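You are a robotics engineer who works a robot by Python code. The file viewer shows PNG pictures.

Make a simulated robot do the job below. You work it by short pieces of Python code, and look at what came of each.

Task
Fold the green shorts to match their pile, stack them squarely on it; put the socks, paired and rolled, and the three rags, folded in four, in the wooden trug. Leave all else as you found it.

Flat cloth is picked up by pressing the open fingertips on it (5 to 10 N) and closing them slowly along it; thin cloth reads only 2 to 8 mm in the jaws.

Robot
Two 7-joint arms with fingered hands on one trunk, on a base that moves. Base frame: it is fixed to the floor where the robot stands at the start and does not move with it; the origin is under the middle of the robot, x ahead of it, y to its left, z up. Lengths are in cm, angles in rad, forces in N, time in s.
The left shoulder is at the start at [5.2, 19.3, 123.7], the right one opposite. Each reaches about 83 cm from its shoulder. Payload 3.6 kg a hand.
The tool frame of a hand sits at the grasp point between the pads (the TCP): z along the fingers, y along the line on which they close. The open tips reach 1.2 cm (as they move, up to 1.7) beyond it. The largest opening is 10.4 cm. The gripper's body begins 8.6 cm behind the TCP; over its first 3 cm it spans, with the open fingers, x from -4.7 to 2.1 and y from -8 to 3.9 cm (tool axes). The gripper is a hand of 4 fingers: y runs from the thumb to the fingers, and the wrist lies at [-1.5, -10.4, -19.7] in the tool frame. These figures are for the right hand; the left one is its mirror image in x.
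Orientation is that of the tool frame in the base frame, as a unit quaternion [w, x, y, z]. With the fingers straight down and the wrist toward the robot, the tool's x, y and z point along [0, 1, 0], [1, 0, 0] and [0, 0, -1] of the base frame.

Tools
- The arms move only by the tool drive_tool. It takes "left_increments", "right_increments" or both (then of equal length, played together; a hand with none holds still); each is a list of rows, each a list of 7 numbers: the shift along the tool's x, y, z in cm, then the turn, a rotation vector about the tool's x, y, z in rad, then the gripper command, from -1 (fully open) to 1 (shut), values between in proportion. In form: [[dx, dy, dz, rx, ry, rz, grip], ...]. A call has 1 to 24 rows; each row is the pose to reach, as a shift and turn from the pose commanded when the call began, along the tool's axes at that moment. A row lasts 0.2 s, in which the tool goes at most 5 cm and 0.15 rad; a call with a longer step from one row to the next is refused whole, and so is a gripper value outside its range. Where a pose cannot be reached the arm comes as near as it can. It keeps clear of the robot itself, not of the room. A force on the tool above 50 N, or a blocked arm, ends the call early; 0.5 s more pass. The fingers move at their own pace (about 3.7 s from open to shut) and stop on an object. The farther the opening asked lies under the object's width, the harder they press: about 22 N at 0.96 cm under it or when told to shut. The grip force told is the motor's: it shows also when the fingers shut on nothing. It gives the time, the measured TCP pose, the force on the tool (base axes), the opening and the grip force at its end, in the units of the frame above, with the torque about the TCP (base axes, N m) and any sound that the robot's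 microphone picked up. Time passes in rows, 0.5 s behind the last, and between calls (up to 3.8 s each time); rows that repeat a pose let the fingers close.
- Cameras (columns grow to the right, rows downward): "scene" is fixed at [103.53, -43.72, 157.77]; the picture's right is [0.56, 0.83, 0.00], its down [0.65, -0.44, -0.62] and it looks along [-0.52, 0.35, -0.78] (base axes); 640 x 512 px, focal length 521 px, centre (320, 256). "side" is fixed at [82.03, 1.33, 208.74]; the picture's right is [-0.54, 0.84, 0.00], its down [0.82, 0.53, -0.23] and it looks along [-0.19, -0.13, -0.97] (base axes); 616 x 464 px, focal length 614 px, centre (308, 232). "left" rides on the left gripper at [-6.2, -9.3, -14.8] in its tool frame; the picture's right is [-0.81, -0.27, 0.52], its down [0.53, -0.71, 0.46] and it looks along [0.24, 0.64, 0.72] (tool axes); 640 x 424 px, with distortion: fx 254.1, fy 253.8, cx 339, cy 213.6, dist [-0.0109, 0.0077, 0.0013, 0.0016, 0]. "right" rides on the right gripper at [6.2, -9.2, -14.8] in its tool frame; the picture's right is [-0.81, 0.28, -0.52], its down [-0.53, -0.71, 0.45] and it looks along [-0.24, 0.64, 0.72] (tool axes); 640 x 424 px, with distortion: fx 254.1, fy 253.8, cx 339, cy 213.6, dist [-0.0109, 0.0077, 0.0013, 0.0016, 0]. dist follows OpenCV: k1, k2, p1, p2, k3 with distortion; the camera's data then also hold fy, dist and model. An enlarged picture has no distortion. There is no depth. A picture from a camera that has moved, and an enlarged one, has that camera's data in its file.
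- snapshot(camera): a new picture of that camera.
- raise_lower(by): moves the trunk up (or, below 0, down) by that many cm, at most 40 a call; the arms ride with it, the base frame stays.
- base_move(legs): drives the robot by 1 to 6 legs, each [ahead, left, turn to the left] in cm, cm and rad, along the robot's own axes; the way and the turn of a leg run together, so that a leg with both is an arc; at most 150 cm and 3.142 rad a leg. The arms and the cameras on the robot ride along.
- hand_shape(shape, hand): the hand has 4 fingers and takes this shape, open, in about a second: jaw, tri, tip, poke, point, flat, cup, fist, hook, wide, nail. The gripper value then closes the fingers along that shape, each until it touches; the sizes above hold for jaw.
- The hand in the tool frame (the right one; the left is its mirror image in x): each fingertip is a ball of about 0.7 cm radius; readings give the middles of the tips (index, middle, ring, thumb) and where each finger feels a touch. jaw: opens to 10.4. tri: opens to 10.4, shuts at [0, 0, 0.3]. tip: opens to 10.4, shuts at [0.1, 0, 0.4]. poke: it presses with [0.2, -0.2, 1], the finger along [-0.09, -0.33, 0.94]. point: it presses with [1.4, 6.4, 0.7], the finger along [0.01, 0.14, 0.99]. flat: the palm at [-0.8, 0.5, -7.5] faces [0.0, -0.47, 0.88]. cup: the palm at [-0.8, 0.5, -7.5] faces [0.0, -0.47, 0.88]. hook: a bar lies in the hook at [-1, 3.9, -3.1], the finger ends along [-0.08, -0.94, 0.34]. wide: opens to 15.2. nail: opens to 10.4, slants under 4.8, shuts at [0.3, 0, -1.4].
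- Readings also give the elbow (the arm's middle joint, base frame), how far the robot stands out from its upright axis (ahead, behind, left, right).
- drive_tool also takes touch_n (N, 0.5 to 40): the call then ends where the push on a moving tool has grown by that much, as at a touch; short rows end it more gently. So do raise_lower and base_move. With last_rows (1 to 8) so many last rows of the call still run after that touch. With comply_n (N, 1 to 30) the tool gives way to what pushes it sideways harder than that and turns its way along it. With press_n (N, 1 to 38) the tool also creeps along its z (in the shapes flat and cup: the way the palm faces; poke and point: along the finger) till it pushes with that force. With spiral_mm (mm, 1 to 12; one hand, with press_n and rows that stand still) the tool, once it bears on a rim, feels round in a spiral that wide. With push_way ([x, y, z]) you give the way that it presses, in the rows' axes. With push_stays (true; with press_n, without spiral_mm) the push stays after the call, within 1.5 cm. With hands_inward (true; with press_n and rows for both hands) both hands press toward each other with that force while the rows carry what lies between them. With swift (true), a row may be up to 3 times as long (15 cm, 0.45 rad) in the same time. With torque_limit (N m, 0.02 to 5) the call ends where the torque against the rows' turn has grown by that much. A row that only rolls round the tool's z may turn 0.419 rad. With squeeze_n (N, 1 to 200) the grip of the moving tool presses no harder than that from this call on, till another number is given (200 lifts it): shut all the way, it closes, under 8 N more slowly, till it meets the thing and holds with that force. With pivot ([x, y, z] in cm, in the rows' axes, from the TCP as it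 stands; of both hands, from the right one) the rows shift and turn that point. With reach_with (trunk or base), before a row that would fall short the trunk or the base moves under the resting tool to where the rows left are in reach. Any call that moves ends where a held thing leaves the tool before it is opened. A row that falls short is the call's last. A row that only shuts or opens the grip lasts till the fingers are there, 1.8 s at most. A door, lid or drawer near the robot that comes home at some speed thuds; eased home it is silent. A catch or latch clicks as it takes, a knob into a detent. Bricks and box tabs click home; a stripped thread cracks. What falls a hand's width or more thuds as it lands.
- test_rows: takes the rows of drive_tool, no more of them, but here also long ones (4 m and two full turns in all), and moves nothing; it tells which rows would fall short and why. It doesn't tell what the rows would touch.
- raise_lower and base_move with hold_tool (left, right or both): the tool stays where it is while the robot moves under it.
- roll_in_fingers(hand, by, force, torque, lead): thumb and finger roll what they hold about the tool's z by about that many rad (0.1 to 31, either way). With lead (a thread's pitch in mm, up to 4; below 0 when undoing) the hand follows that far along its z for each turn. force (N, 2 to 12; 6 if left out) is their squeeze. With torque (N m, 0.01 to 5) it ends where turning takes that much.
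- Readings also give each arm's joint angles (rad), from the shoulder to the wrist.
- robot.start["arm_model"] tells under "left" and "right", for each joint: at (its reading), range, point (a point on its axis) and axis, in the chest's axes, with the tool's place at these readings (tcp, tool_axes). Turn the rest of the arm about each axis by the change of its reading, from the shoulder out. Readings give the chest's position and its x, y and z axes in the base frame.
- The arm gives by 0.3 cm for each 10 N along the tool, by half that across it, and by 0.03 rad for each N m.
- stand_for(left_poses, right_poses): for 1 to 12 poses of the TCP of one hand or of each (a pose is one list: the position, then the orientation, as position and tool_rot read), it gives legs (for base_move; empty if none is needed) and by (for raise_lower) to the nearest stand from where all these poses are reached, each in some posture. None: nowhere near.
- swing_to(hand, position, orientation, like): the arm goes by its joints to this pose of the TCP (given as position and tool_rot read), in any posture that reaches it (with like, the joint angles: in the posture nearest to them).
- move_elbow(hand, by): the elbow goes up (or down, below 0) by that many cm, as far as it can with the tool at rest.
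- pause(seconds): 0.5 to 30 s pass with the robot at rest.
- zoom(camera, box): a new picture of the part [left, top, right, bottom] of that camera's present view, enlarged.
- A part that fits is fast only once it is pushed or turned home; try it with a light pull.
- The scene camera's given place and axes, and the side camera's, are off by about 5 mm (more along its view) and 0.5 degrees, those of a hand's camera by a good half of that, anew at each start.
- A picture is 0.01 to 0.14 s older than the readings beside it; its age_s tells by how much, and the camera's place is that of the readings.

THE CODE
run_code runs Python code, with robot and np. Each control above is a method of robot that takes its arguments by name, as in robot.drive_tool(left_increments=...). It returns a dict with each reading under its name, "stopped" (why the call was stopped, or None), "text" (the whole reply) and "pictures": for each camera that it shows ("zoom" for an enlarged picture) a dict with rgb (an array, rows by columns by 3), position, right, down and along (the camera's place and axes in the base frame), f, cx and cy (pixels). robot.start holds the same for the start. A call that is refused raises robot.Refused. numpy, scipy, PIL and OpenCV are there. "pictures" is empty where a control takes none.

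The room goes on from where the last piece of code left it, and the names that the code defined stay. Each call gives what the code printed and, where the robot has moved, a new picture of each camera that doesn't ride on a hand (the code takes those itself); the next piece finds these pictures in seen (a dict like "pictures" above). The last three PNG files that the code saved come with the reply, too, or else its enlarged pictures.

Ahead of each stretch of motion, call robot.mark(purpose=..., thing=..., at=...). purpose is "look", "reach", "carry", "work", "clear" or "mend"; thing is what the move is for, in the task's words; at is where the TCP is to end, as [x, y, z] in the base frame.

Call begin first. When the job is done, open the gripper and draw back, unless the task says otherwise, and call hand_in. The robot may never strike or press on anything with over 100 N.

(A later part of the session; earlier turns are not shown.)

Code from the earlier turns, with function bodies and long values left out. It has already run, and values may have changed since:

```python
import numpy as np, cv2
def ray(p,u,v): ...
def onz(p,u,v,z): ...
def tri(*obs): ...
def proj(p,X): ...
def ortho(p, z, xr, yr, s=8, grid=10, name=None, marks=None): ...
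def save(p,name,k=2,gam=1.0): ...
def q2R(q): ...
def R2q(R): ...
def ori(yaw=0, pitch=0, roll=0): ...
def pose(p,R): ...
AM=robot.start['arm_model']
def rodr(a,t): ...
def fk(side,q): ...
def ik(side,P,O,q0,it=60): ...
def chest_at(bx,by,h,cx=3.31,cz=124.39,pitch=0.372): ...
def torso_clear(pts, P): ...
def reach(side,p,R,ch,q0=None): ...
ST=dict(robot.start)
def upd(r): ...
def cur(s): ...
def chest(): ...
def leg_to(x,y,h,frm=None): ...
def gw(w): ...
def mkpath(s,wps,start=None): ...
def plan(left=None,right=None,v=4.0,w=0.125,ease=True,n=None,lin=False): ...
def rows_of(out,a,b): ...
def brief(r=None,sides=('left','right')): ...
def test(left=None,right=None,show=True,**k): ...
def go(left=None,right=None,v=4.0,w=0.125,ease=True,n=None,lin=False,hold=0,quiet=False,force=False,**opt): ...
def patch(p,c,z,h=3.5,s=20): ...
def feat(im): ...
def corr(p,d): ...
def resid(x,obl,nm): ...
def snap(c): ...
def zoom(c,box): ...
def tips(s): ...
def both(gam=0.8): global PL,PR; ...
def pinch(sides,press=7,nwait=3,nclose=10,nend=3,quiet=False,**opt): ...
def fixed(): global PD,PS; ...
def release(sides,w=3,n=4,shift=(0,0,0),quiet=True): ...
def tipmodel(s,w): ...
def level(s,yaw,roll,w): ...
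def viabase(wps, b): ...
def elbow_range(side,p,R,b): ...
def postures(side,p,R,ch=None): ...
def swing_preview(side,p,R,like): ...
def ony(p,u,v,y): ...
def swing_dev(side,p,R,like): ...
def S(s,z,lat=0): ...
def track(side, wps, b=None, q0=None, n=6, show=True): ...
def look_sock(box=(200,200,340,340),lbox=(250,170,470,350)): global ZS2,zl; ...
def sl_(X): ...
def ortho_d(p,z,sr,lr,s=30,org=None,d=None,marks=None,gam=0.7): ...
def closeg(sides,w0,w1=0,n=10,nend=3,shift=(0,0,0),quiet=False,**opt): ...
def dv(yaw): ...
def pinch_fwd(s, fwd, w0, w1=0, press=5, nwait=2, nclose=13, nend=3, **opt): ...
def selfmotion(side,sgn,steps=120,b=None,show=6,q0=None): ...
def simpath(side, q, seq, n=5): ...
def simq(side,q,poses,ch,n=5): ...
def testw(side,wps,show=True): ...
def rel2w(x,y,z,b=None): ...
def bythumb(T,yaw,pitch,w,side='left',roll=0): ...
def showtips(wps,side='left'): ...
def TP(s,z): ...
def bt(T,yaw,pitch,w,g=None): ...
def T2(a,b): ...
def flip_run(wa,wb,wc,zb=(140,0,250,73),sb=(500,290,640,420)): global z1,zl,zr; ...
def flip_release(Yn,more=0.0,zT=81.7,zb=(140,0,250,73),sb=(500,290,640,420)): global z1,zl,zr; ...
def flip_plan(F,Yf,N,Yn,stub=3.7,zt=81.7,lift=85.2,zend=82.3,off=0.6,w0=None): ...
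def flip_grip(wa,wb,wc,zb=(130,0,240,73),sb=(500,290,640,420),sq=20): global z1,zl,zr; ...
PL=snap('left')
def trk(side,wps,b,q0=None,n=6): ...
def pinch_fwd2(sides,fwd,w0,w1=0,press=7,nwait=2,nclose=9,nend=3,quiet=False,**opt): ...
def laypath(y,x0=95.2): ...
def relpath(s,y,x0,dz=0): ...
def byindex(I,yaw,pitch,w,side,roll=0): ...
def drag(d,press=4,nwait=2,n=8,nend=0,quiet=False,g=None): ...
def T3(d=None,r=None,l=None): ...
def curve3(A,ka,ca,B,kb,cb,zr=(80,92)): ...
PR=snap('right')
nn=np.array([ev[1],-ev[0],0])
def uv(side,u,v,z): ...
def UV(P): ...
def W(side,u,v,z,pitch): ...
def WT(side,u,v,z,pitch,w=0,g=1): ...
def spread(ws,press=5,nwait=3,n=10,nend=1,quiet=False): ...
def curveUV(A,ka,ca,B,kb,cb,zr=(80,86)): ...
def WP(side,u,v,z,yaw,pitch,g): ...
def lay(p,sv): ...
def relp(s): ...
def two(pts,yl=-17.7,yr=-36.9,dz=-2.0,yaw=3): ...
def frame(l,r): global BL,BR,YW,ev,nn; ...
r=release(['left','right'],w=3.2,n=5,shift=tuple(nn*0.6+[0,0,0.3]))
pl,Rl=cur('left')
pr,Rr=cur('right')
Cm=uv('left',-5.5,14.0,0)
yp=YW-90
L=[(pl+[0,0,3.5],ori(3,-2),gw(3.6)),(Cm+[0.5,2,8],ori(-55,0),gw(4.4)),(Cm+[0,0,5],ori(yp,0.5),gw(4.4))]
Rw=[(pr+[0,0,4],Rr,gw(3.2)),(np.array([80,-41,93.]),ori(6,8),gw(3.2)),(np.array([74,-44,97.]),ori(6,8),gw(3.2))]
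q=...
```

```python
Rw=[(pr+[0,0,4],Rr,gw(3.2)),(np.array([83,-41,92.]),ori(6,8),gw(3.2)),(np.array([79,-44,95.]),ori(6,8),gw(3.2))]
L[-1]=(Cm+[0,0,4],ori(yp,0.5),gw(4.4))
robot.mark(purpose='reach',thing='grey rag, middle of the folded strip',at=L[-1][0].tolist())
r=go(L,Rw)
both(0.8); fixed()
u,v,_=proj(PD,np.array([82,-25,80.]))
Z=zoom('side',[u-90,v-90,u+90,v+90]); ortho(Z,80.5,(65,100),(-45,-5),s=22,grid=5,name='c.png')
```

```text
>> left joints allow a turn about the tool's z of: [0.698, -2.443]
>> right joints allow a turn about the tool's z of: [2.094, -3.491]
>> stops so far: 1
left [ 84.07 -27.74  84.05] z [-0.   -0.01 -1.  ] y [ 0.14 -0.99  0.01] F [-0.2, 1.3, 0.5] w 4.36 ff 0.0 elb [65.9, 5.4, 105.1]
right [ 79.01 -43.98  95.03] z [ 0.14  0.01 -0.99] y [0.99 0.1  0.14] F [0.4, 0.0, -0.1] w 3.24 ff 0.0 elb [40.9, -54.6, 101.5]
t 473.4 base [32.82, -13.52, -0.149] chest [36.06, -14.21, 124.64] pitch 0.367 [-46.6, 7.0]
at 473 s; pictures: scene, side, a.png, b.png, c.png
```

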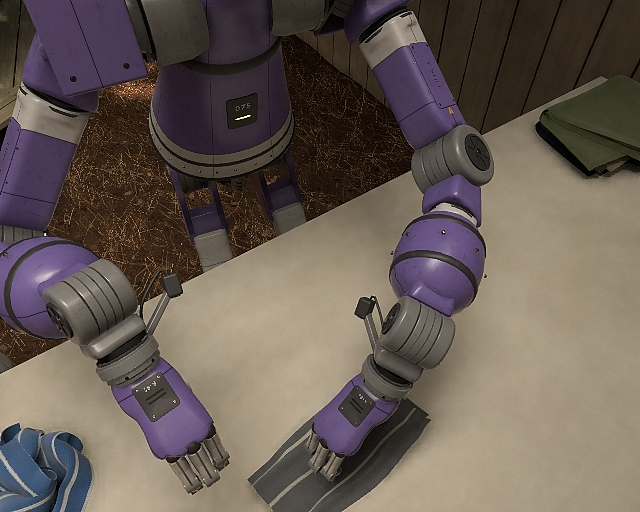

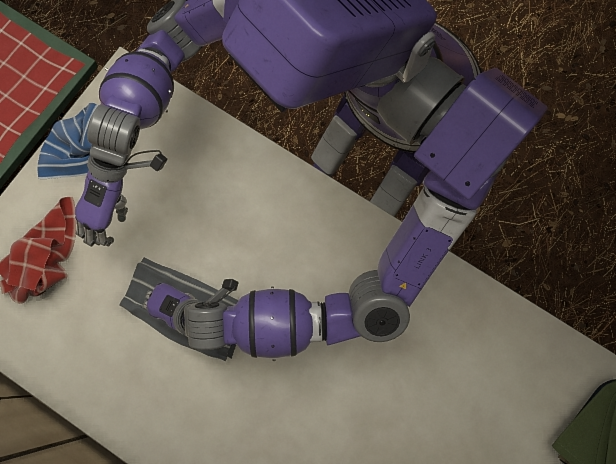

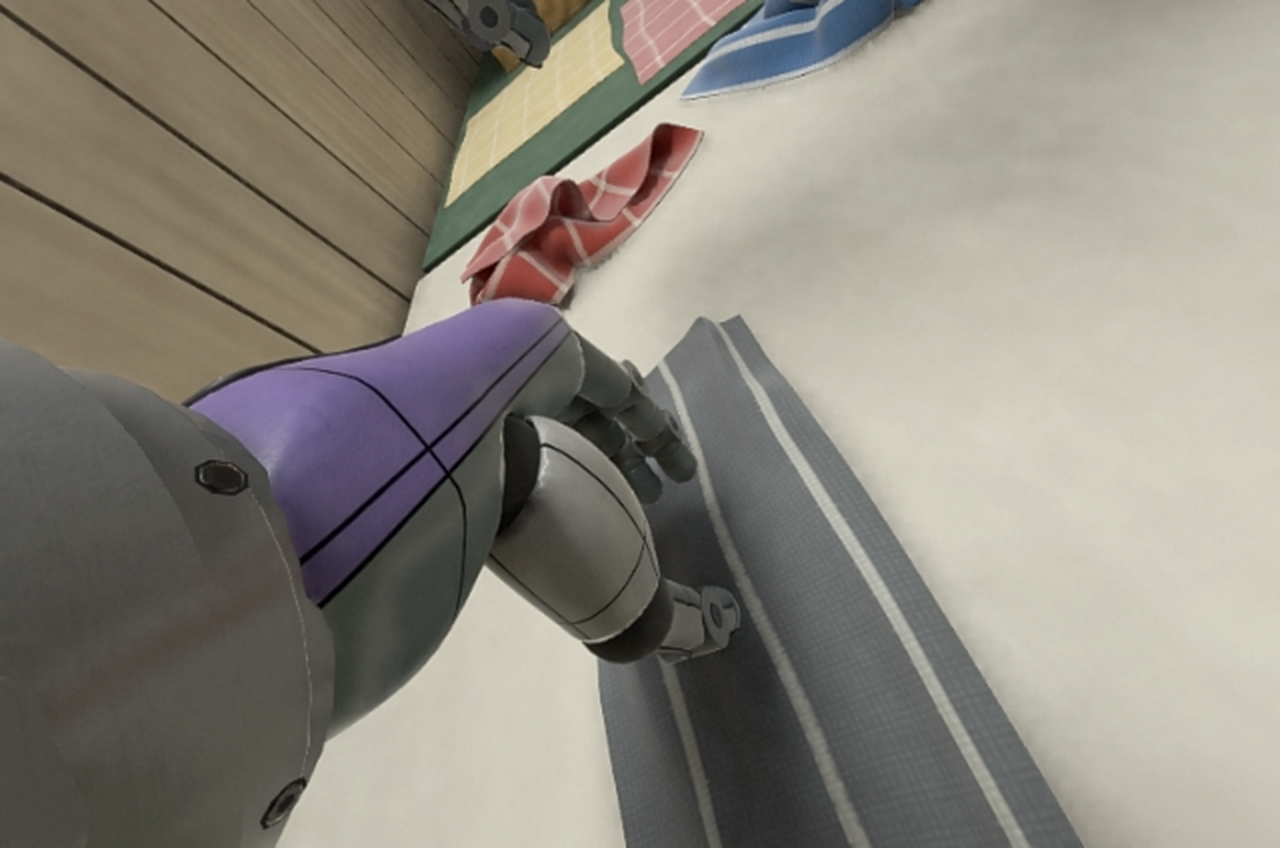

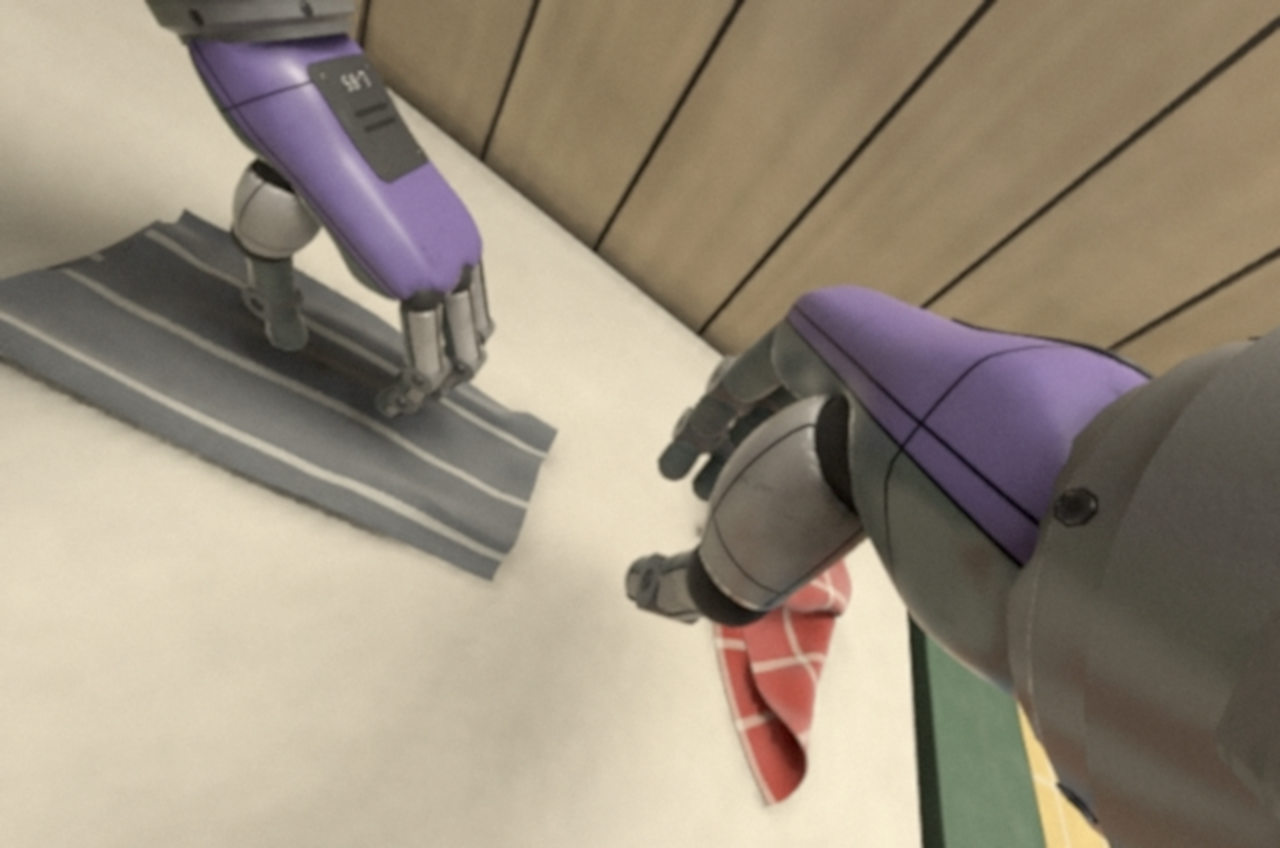

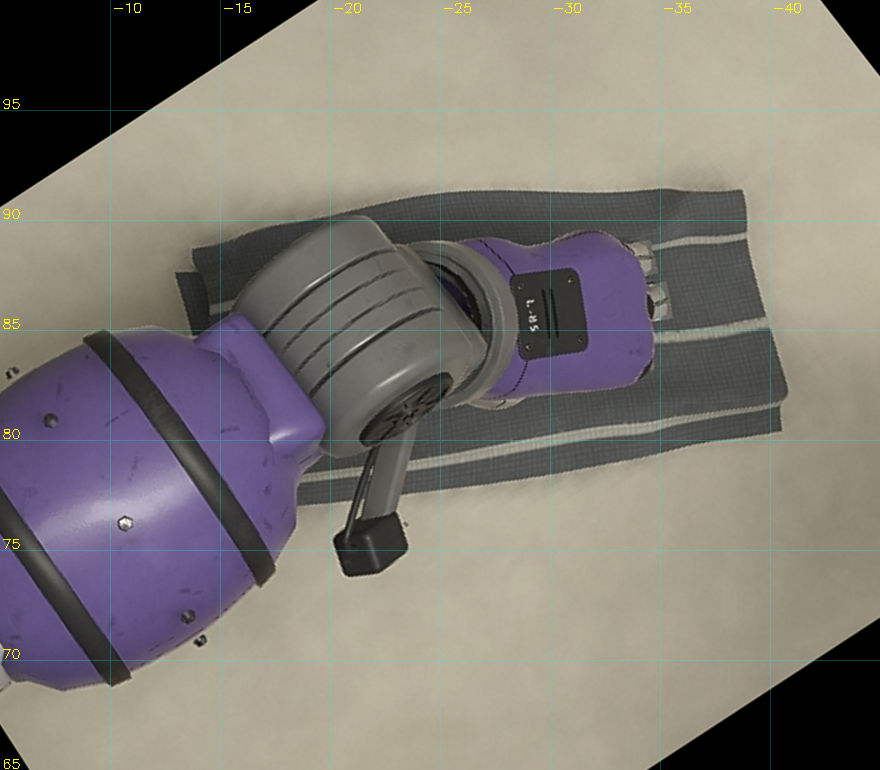

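```python
P0=np.array([84.5,-27.55,81.75])
robot.mark(purpose='reach',thing='grey rag, middle of the folded strip',at=P0.tolist())
go([(P0,ori(yp,0.5),gw(4.4))],v=1.2,quiet=True)
r=pinch(['left'],press=8,nwait=3,nclose=10,nend=3)
print(tips('left'),ST.get('left_finger_touch'))
both(0.8)
```

```text
>> left_mean force: [-0.11, 0.44, 7.4]
>> right_mean force: [0.46, -0.08, -0.16]
>> left joints allow a turn about the tool's z of: [0.524, -2.443]
>> stops so far: 1
left [ 84.46 -27.7   81.22] z [ 0.   -0.02 -1.  ] y [ 0.14 -0.99  0.02] F [-2.4, 1.3, 9.8] w 0.67 ff 21.8 elb [65.3, 4.5, 104.3]
t 479.5 base [32.81, -13.52, -0.149] chest [35.97, -14.19, 124.64] pitch 0.366 [-46.6, 7.0]
[[ 84.06 -28.87  80.83]
 [ 85.63 -28.51  80.94]
 [ 87.35 -27.89  81.14]
 [ 84.45 -27.41  81.27]] None
at 480 s; pictures: scene, side, a.png, b.png
```

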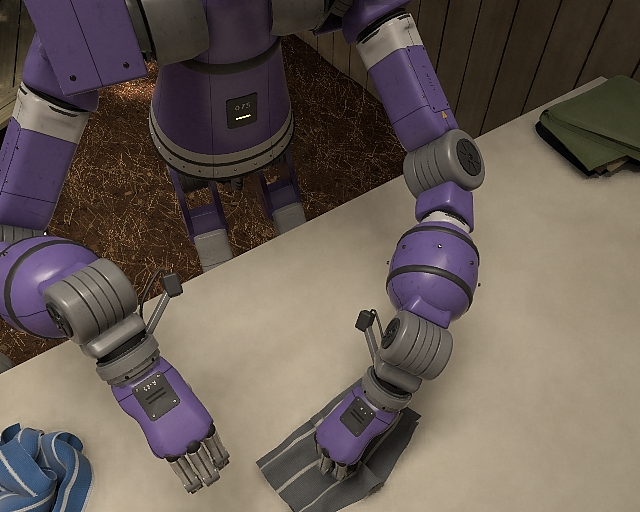

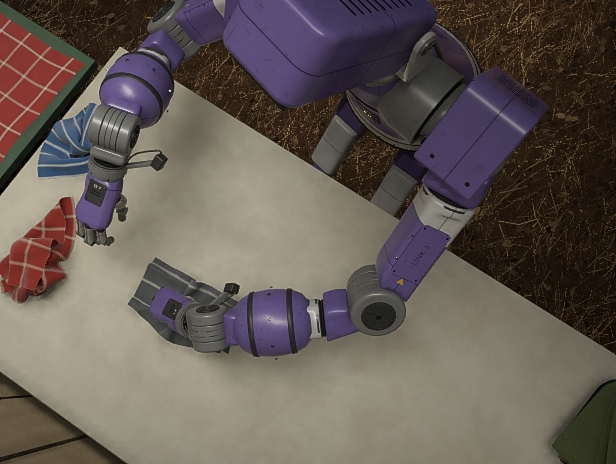

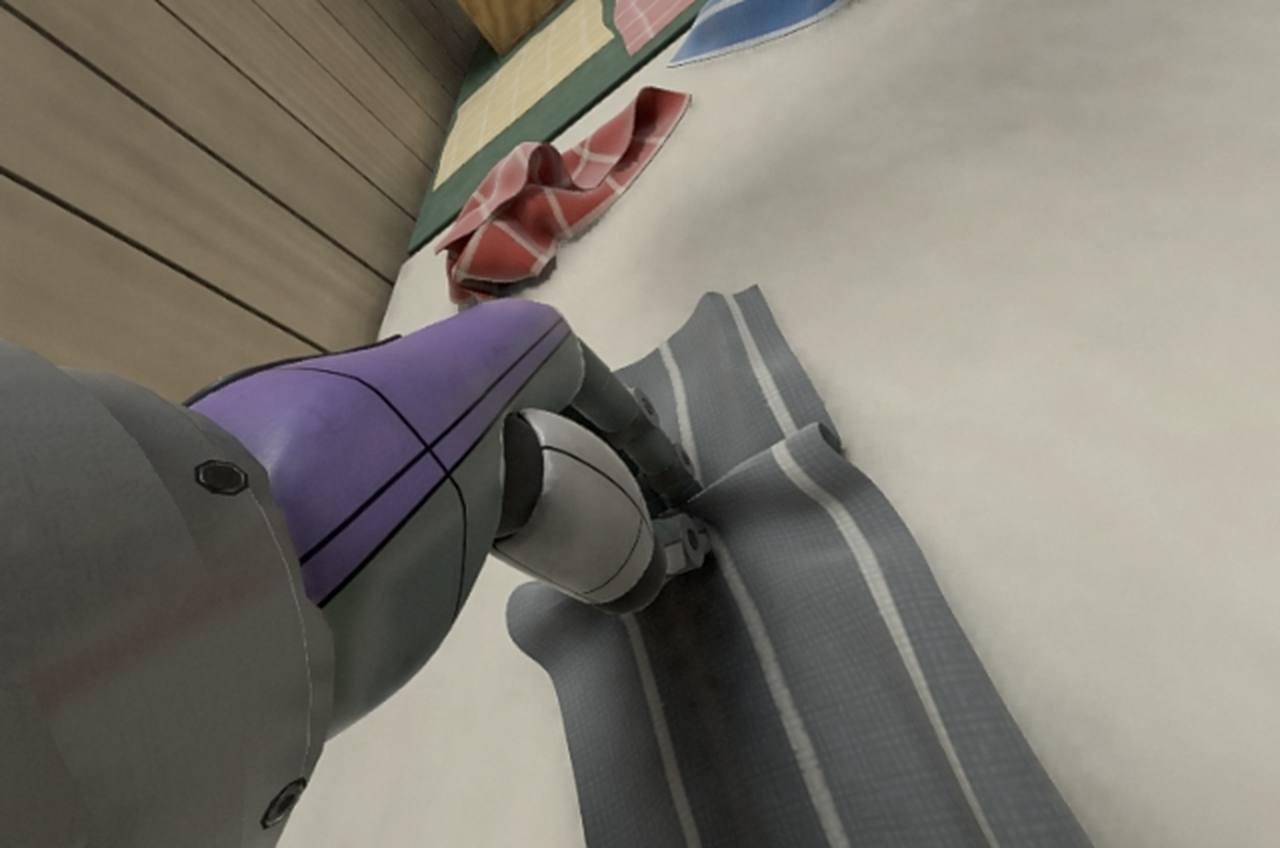

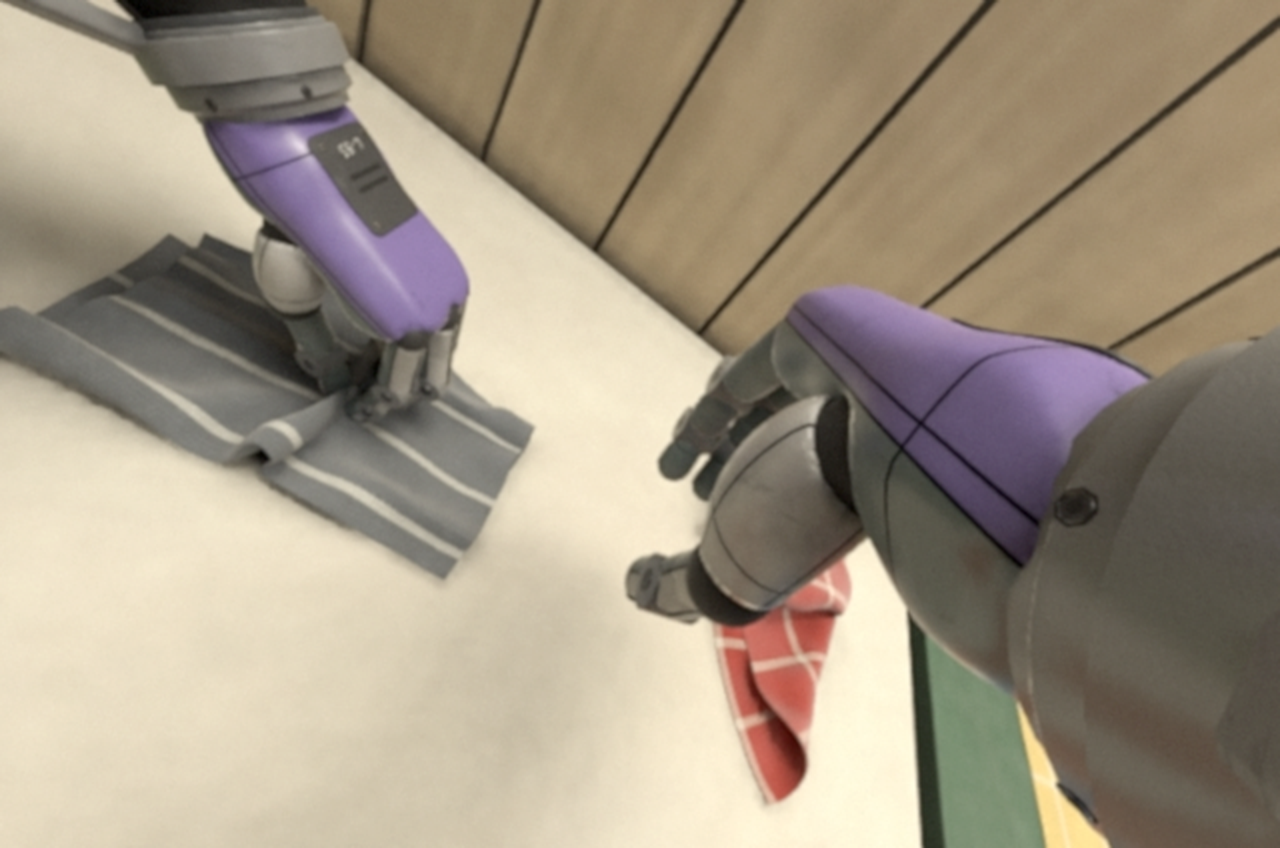

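```python
fixed()
for nme,p,pts in [('R',PR,[(168,236),(205,235),(38,313),(112,278),(112,298),(533,430),(445,577),(10,307),(255,460)])]:
    for u,v in pts:
        P=onz(p,u/2,v/2,80.5); print(nme,(u,v),P.round(1),UV(P))
Z=zoom('right',[0,90,290,310]); save(Z,'a.png',2,0.8)
u,v,_=proj(PS,np.array([84,-27,80.]))
Z=zoom('scene',[u-100,v-100,u+100,min(v+60,512)]); save(Z,'b.png',2,0.7)
u,v,_=proj(PD,np.array([82,-25,80.]))
Z=zoom('side',[u-90,v-90,u+90,v+90]); ortho(Z,80.5,(65,100),(-45,-5),s=22,grid=5,name='c.png')
```

```text
R (168, 236) [ 86.8 -14.6  80.5] [-1.   1.4  0.5]
R (205, 235) [ 88.3 -15.2  80.5] [0.4 2.2 0.5]
R (38, 313) [ 79.3 -16.6  80.5] [-8.6  2.4  0.5]
R (112, 278) [ 82.8 -16.   80.5] [-5.2  2.3  0.5]
R (112, 298) [ 81.9 -17.1  80.5] [-6.2  3.2  0.5]
R (533, 430) [ 90.8 -37.2  80.5] [-0.2 24.3  0.5]
R (445, 577) [ 79.  -38.6  80.5] [-12.   24.1   0.5]
R (10, 307) [ 78.9 -15.9  80.5] [-9.   1.6  0.5]
R (255, 460) [ 78.9 -27.8  80.5] [-10.7  13.3   0.5]
at 480 s; pictures: a.png, b.png, c.png
```

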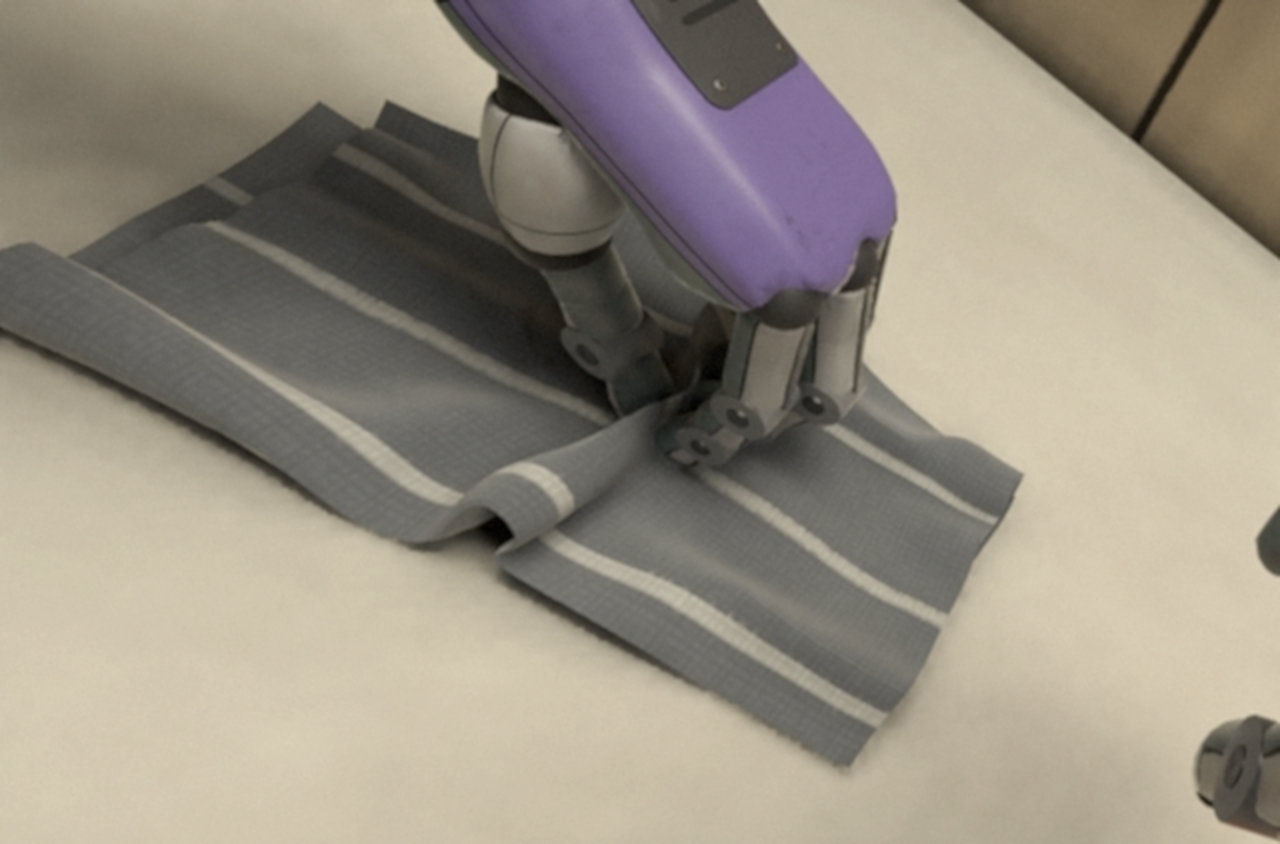

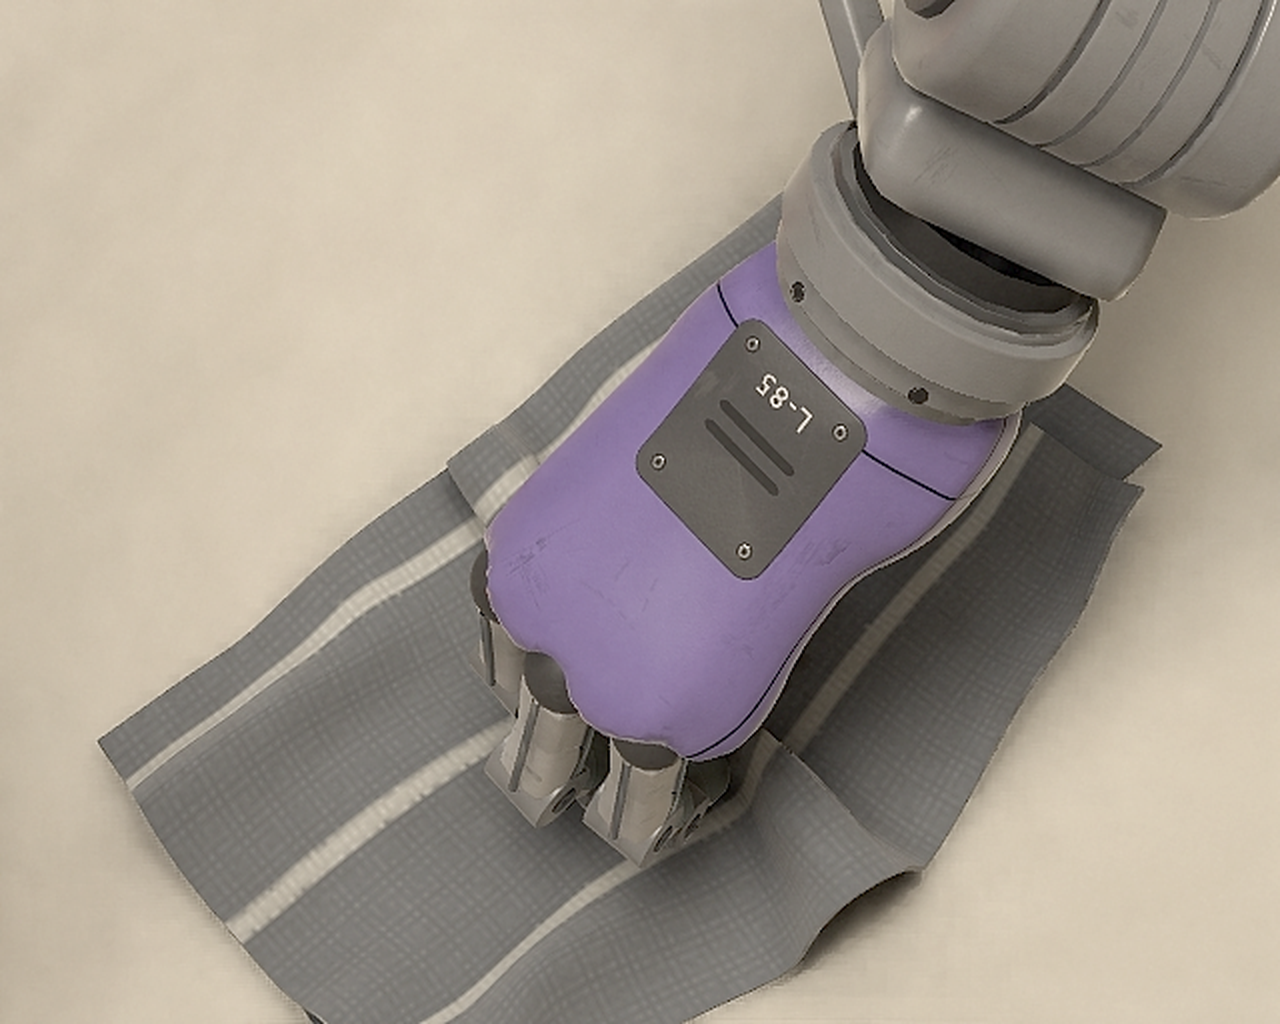

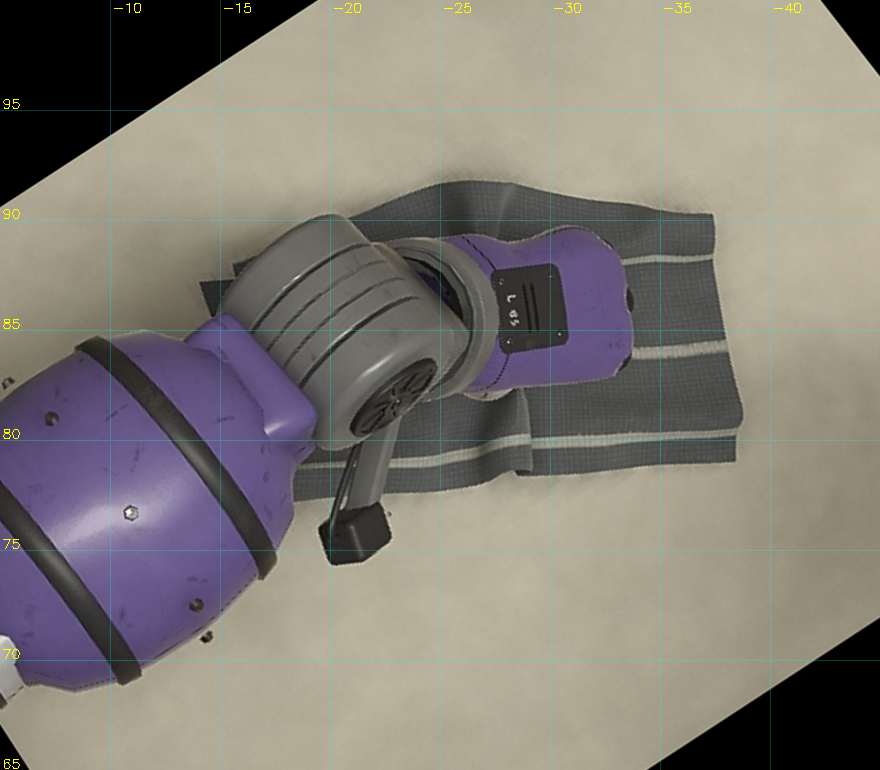

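```python
pl,Rl=cur('left')
P1=np.array([84.4,-27.6,97.])
robot.mark(purpose='work',thing='grey rag, second fold',at=P1.tolist())
r=go([(pl+[0,0,2],ori(yp,0.5),1),(P1,ori(yp,0.5),1)],v=1.8)
both(0.8); fixed()
u,v,_=proj(PS,np.array([84,-27,90.]))
Z=zoom('scene',[u-100,v-100,u+100,min(v+60,512)]); save(Z,'c.png',2,0.7)
```

```text
>> left joints allow a turn about the tool's z of: [1.047, -1.92]
>> stops so far: 1
left [ 84.52 -27.54  96.54] z [ 0.    0.01 -1.  ] y [ 0.14 -0.99 -0.01] F [0.1, 0.7, 0.1] w 0.61 ff 21.9 elb [68.7, 6.2, 109.6]
t 481.9 base [32.82, -13.52, -0.149] chest [36.06, -14.21, 124.64] pitch 0.367 [-46.6, 7.0]
at 483 s; pictures: scene, side, a.png, b.png, c.png
```

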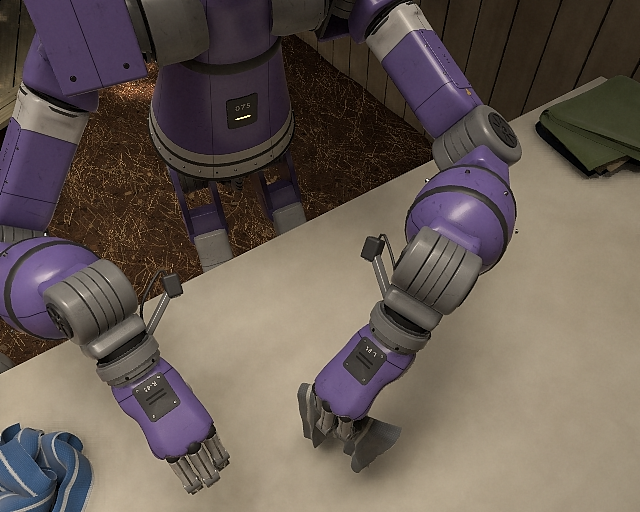

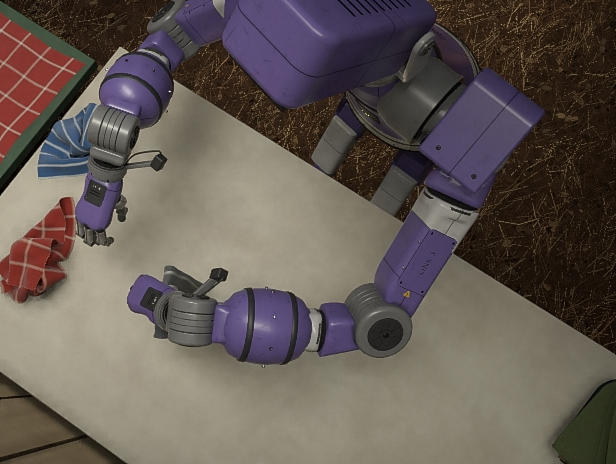

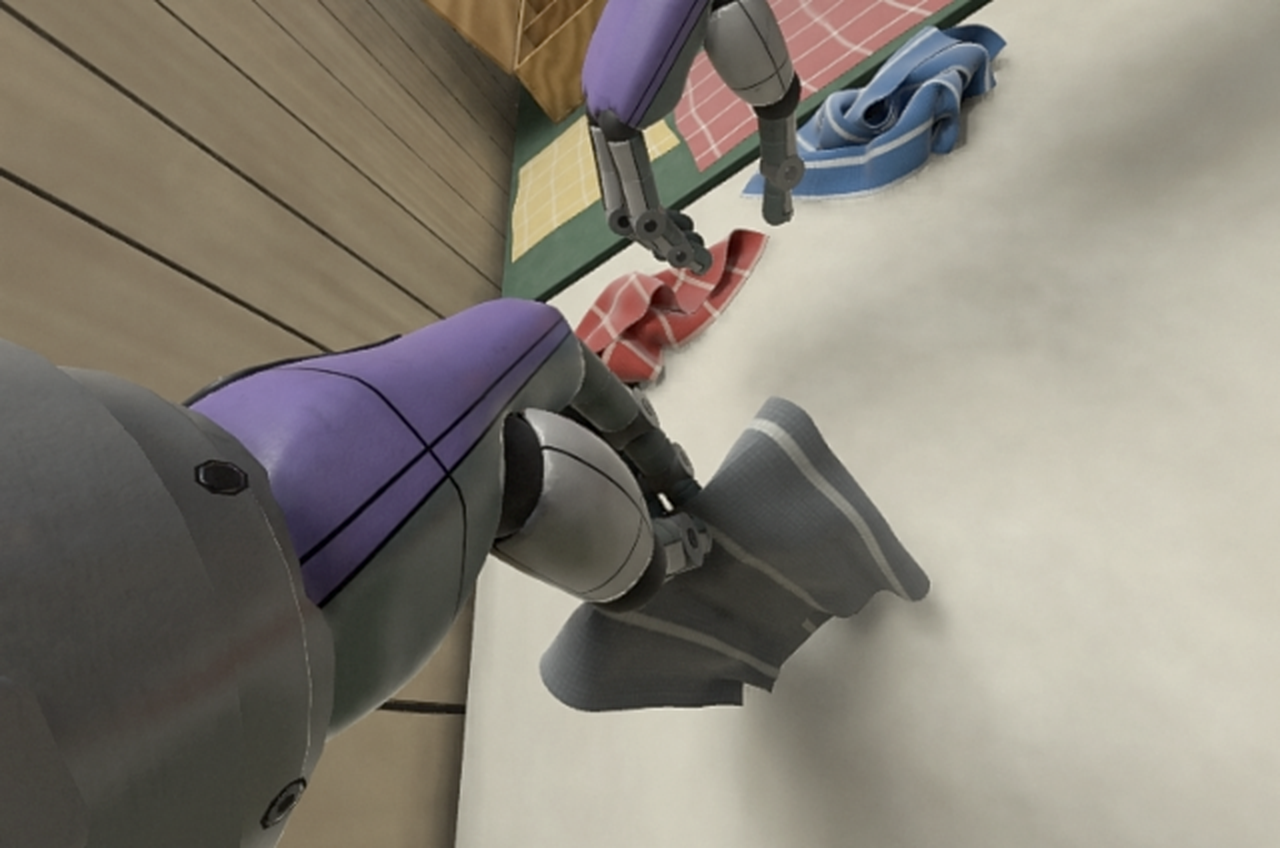

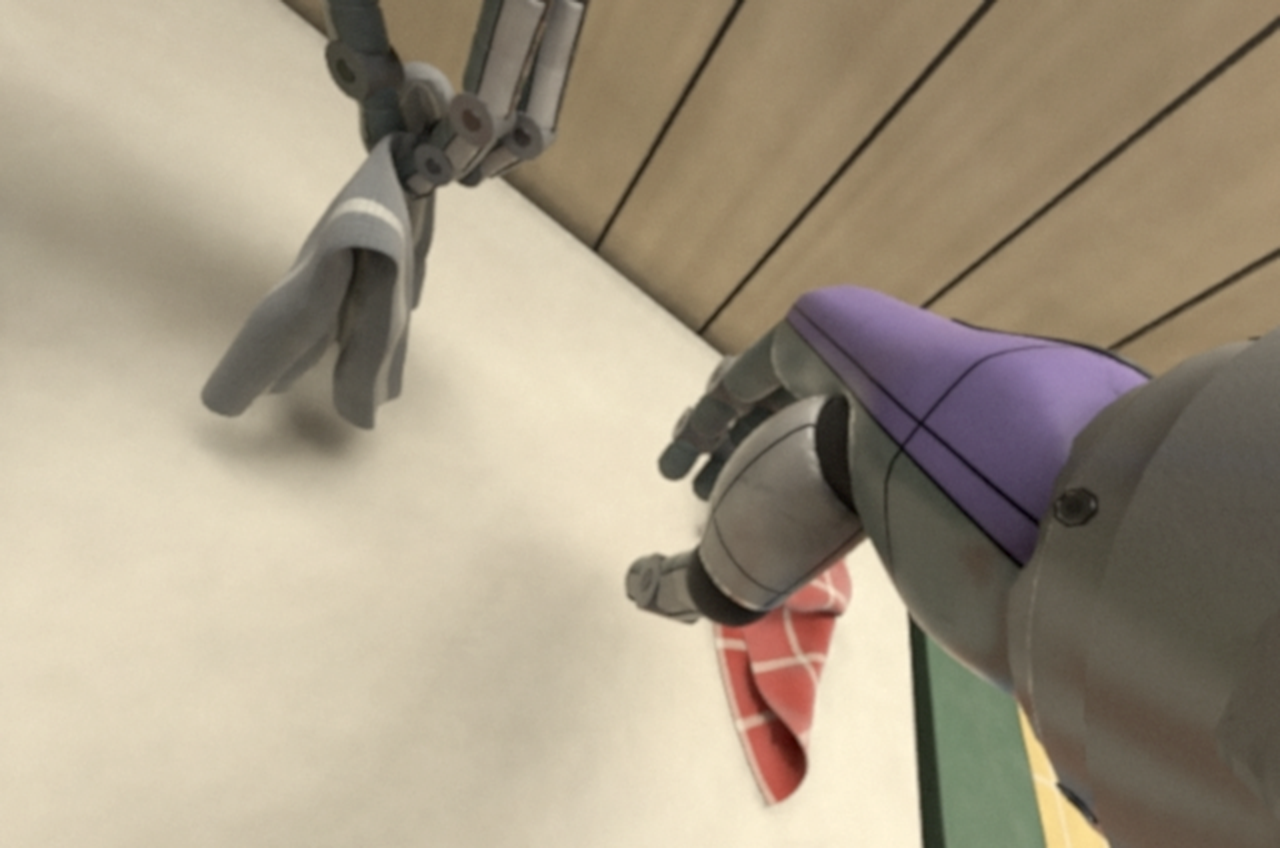

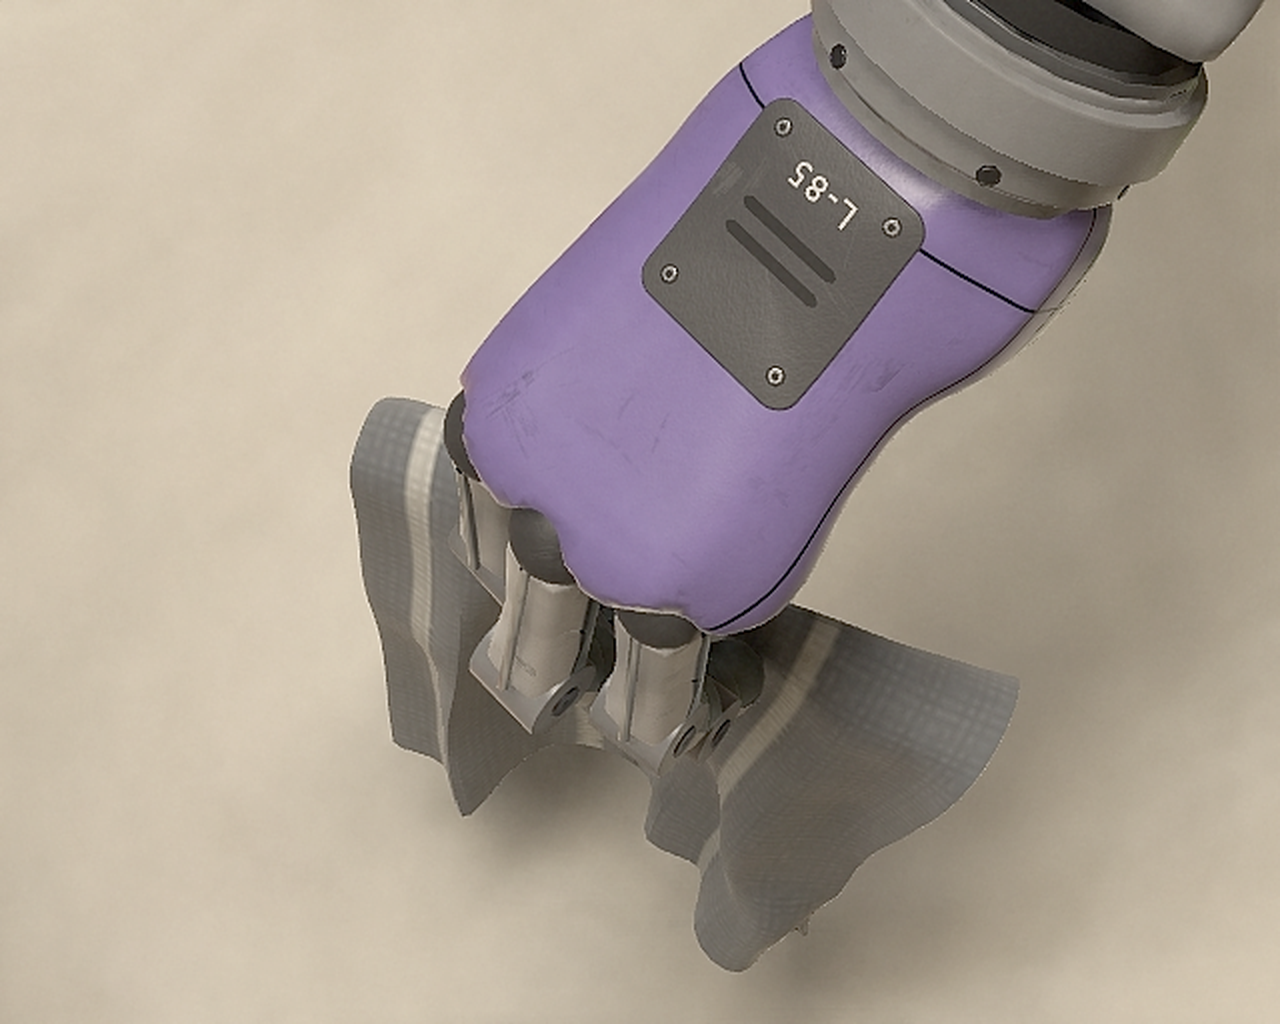

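```python
pl,Rl=cur('left')
def rel(P): return Rl.inv().apply(np.array(P)-pl).round(1)
for nme,obs in [('thumb side fold corner',[(PL,925/2,590/2),(PR,215/2,408/2)]),('finger side fold corner',[(Z,465/2,812/2),(PR,372/2,427/2)]),('finger side fold corner b',[(Z,395/2,740/2),(PR,345/2,415/2)]),('ridge near end',[(PL,778/2,398/2),(PR,360/2,248/2)]),('ridge far end',[(PL,542/2,665/2),(Z,1018/2,680/2)]),('thumb far corner',[(PL,742/2,705/2),(PR,275/2,392/2)]),('finger far corner',[(Z,740/2,970/2),(PR,398/2,397/2)])]:
    P,e=tri(*obs); print(nme,P,e,rel(P))
Zr=zoom('right',[60,0,300,240]); save(Zr,'a.png',2,0.7)
Zl=zoom('left',[250,170,490,380]); save(Zl,'b.png',2,0.7)
```

```text
thumb side fold corner [ 78.57 -26.25  83.77] [0.08, 0.08] [-5.7 -2.1 12.8]
finger side fold corner [ 82.81 -30.67  82.44] [0.03, 0.03] [-2.2  2.9 14.1]
finger side fold corner b [ 81.14 -30.85  84.83] [0.61, 0.61] [-3.8  2.9 11.7]
ridge near end [ 79.52 -30.74  96.49] [0.31, 0.31] [-5.4  2.4  0. ]
ridge far end [ 90.48 -23.99  97.65] [0.4, 0.4] [ 6.4 -2.7 -1.1]
thumb far corner [ 88.18 -23.83  77.61] [3.66, 3.66] [ 4.1 -3.  19. ]
finger far corner [ 88.3  -27.77  78.22] [1.08, 1.08] [ 3.7  0.9 18.3]
at 484 s; pictures: a.png, b.png
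```

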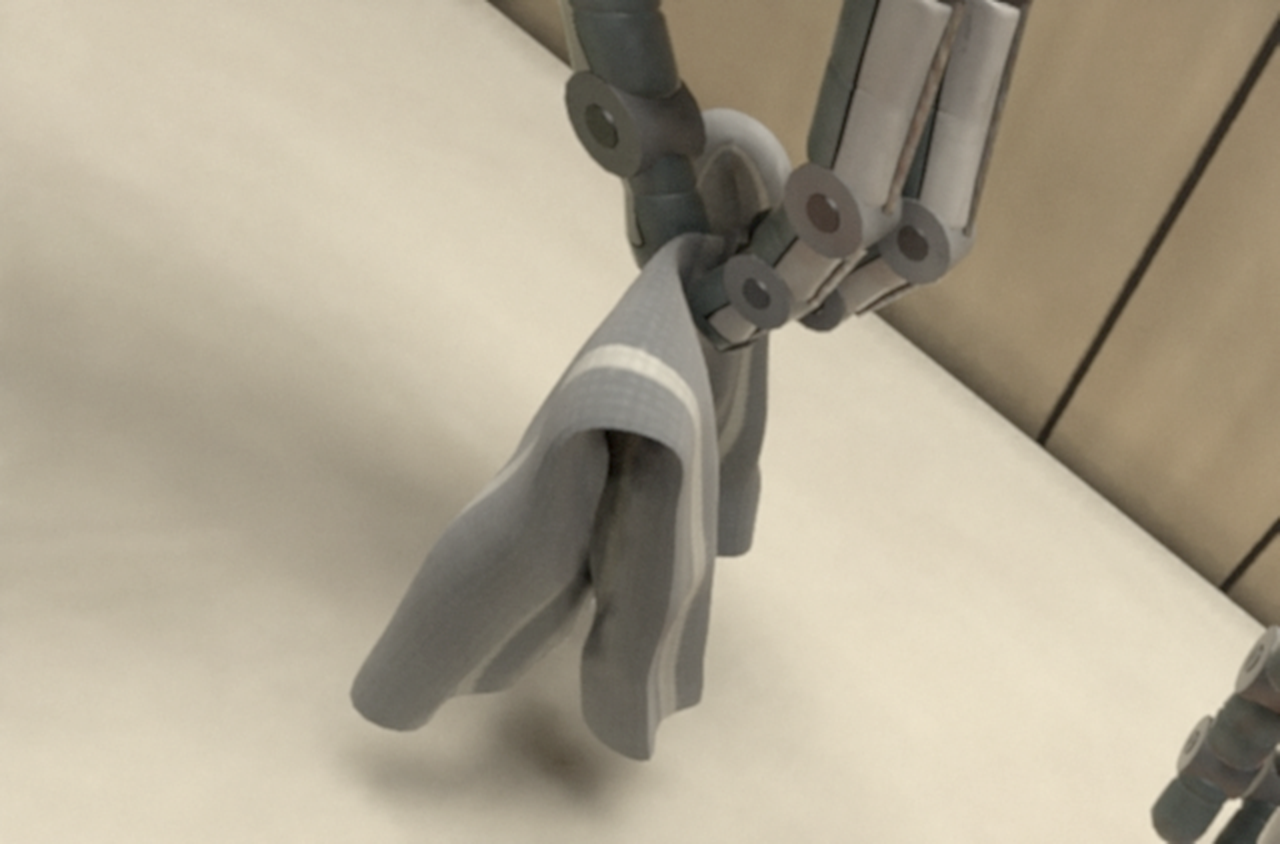

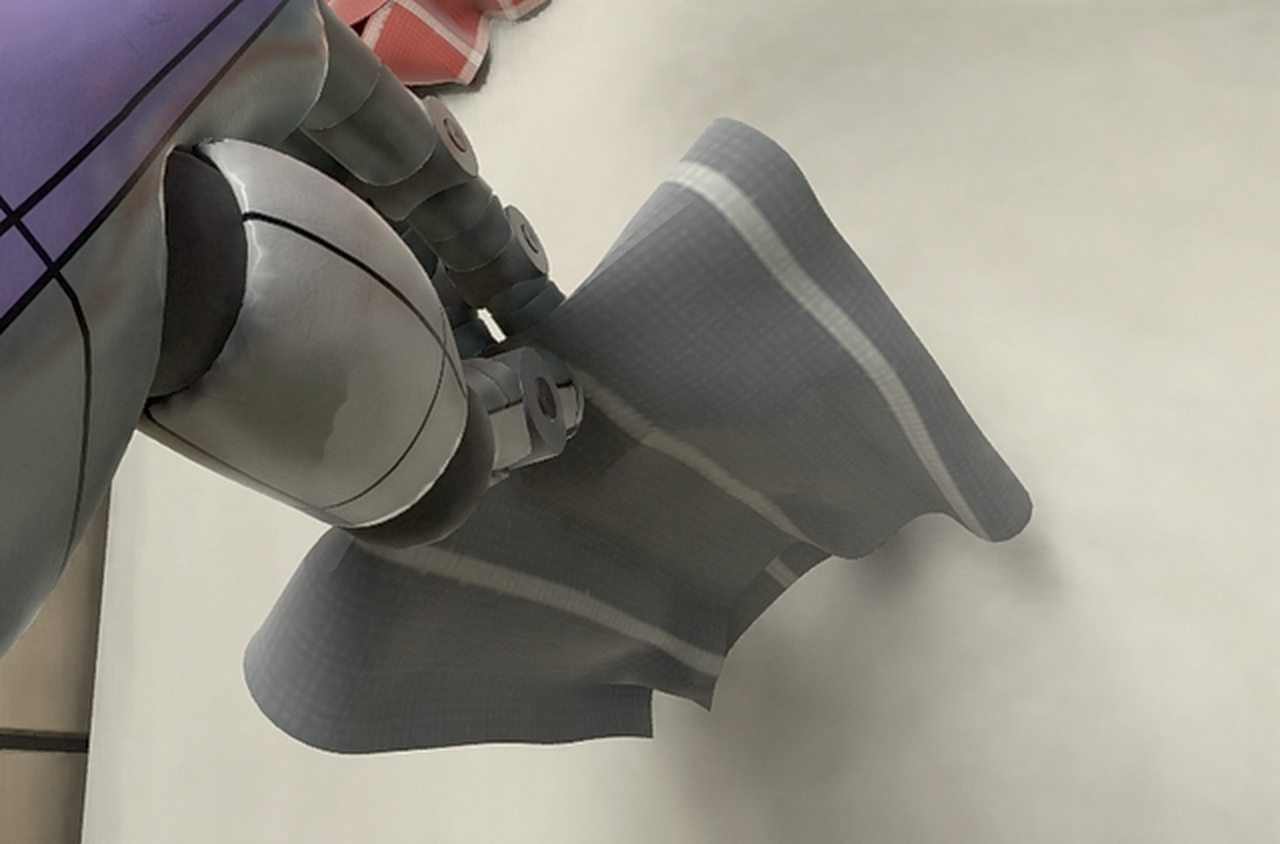

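```python
pl,Rl=cur('left')
L=[(np.array([86,-10,104.]),ori(-50,-2),1),(np.array([88.5,16.5,107.]),ori(-14,-5),1)]
track('left',L)
robot.mark(purpose='carry',thing='grey rag, folded in four',at=[89.7,71,107])
r=go(L,v=3.2)
both(0.8)
```

```text
[ 86. -10. 104.] err 0.0 [ 1.37  0.72 -0.79  1.86  1.14 -1.42  0.16] elb [ 66.  20. 112.] marg 0.58
[ 88.  16. 107.] err 0.0 [ 1.22  1.23 -0.56  1.76  1.25 -1.39  0.28] elb [ 56.  32. 118.] marg 0.62
>> left joints allow a turn about the tool's z of: [1.571, -2.793]
>> stops so far: 1
left [ 88.51  16.59 106.68] z [-0.08  0.02 -1.  ] y [ 0.97 -0.24 -0.09] F [0.0, 0.1, 0.1] w 0.61 ff 22.2 elb [55.4, 31.7, 118.1]
t 487.9 base [32.82, -13.52, -0.149] chest [36.08, -14.22, 124.61] pitch 0.367 [-46.6, 7.0]
at 488 s; pictures: scene, side, a.png, b.png
```

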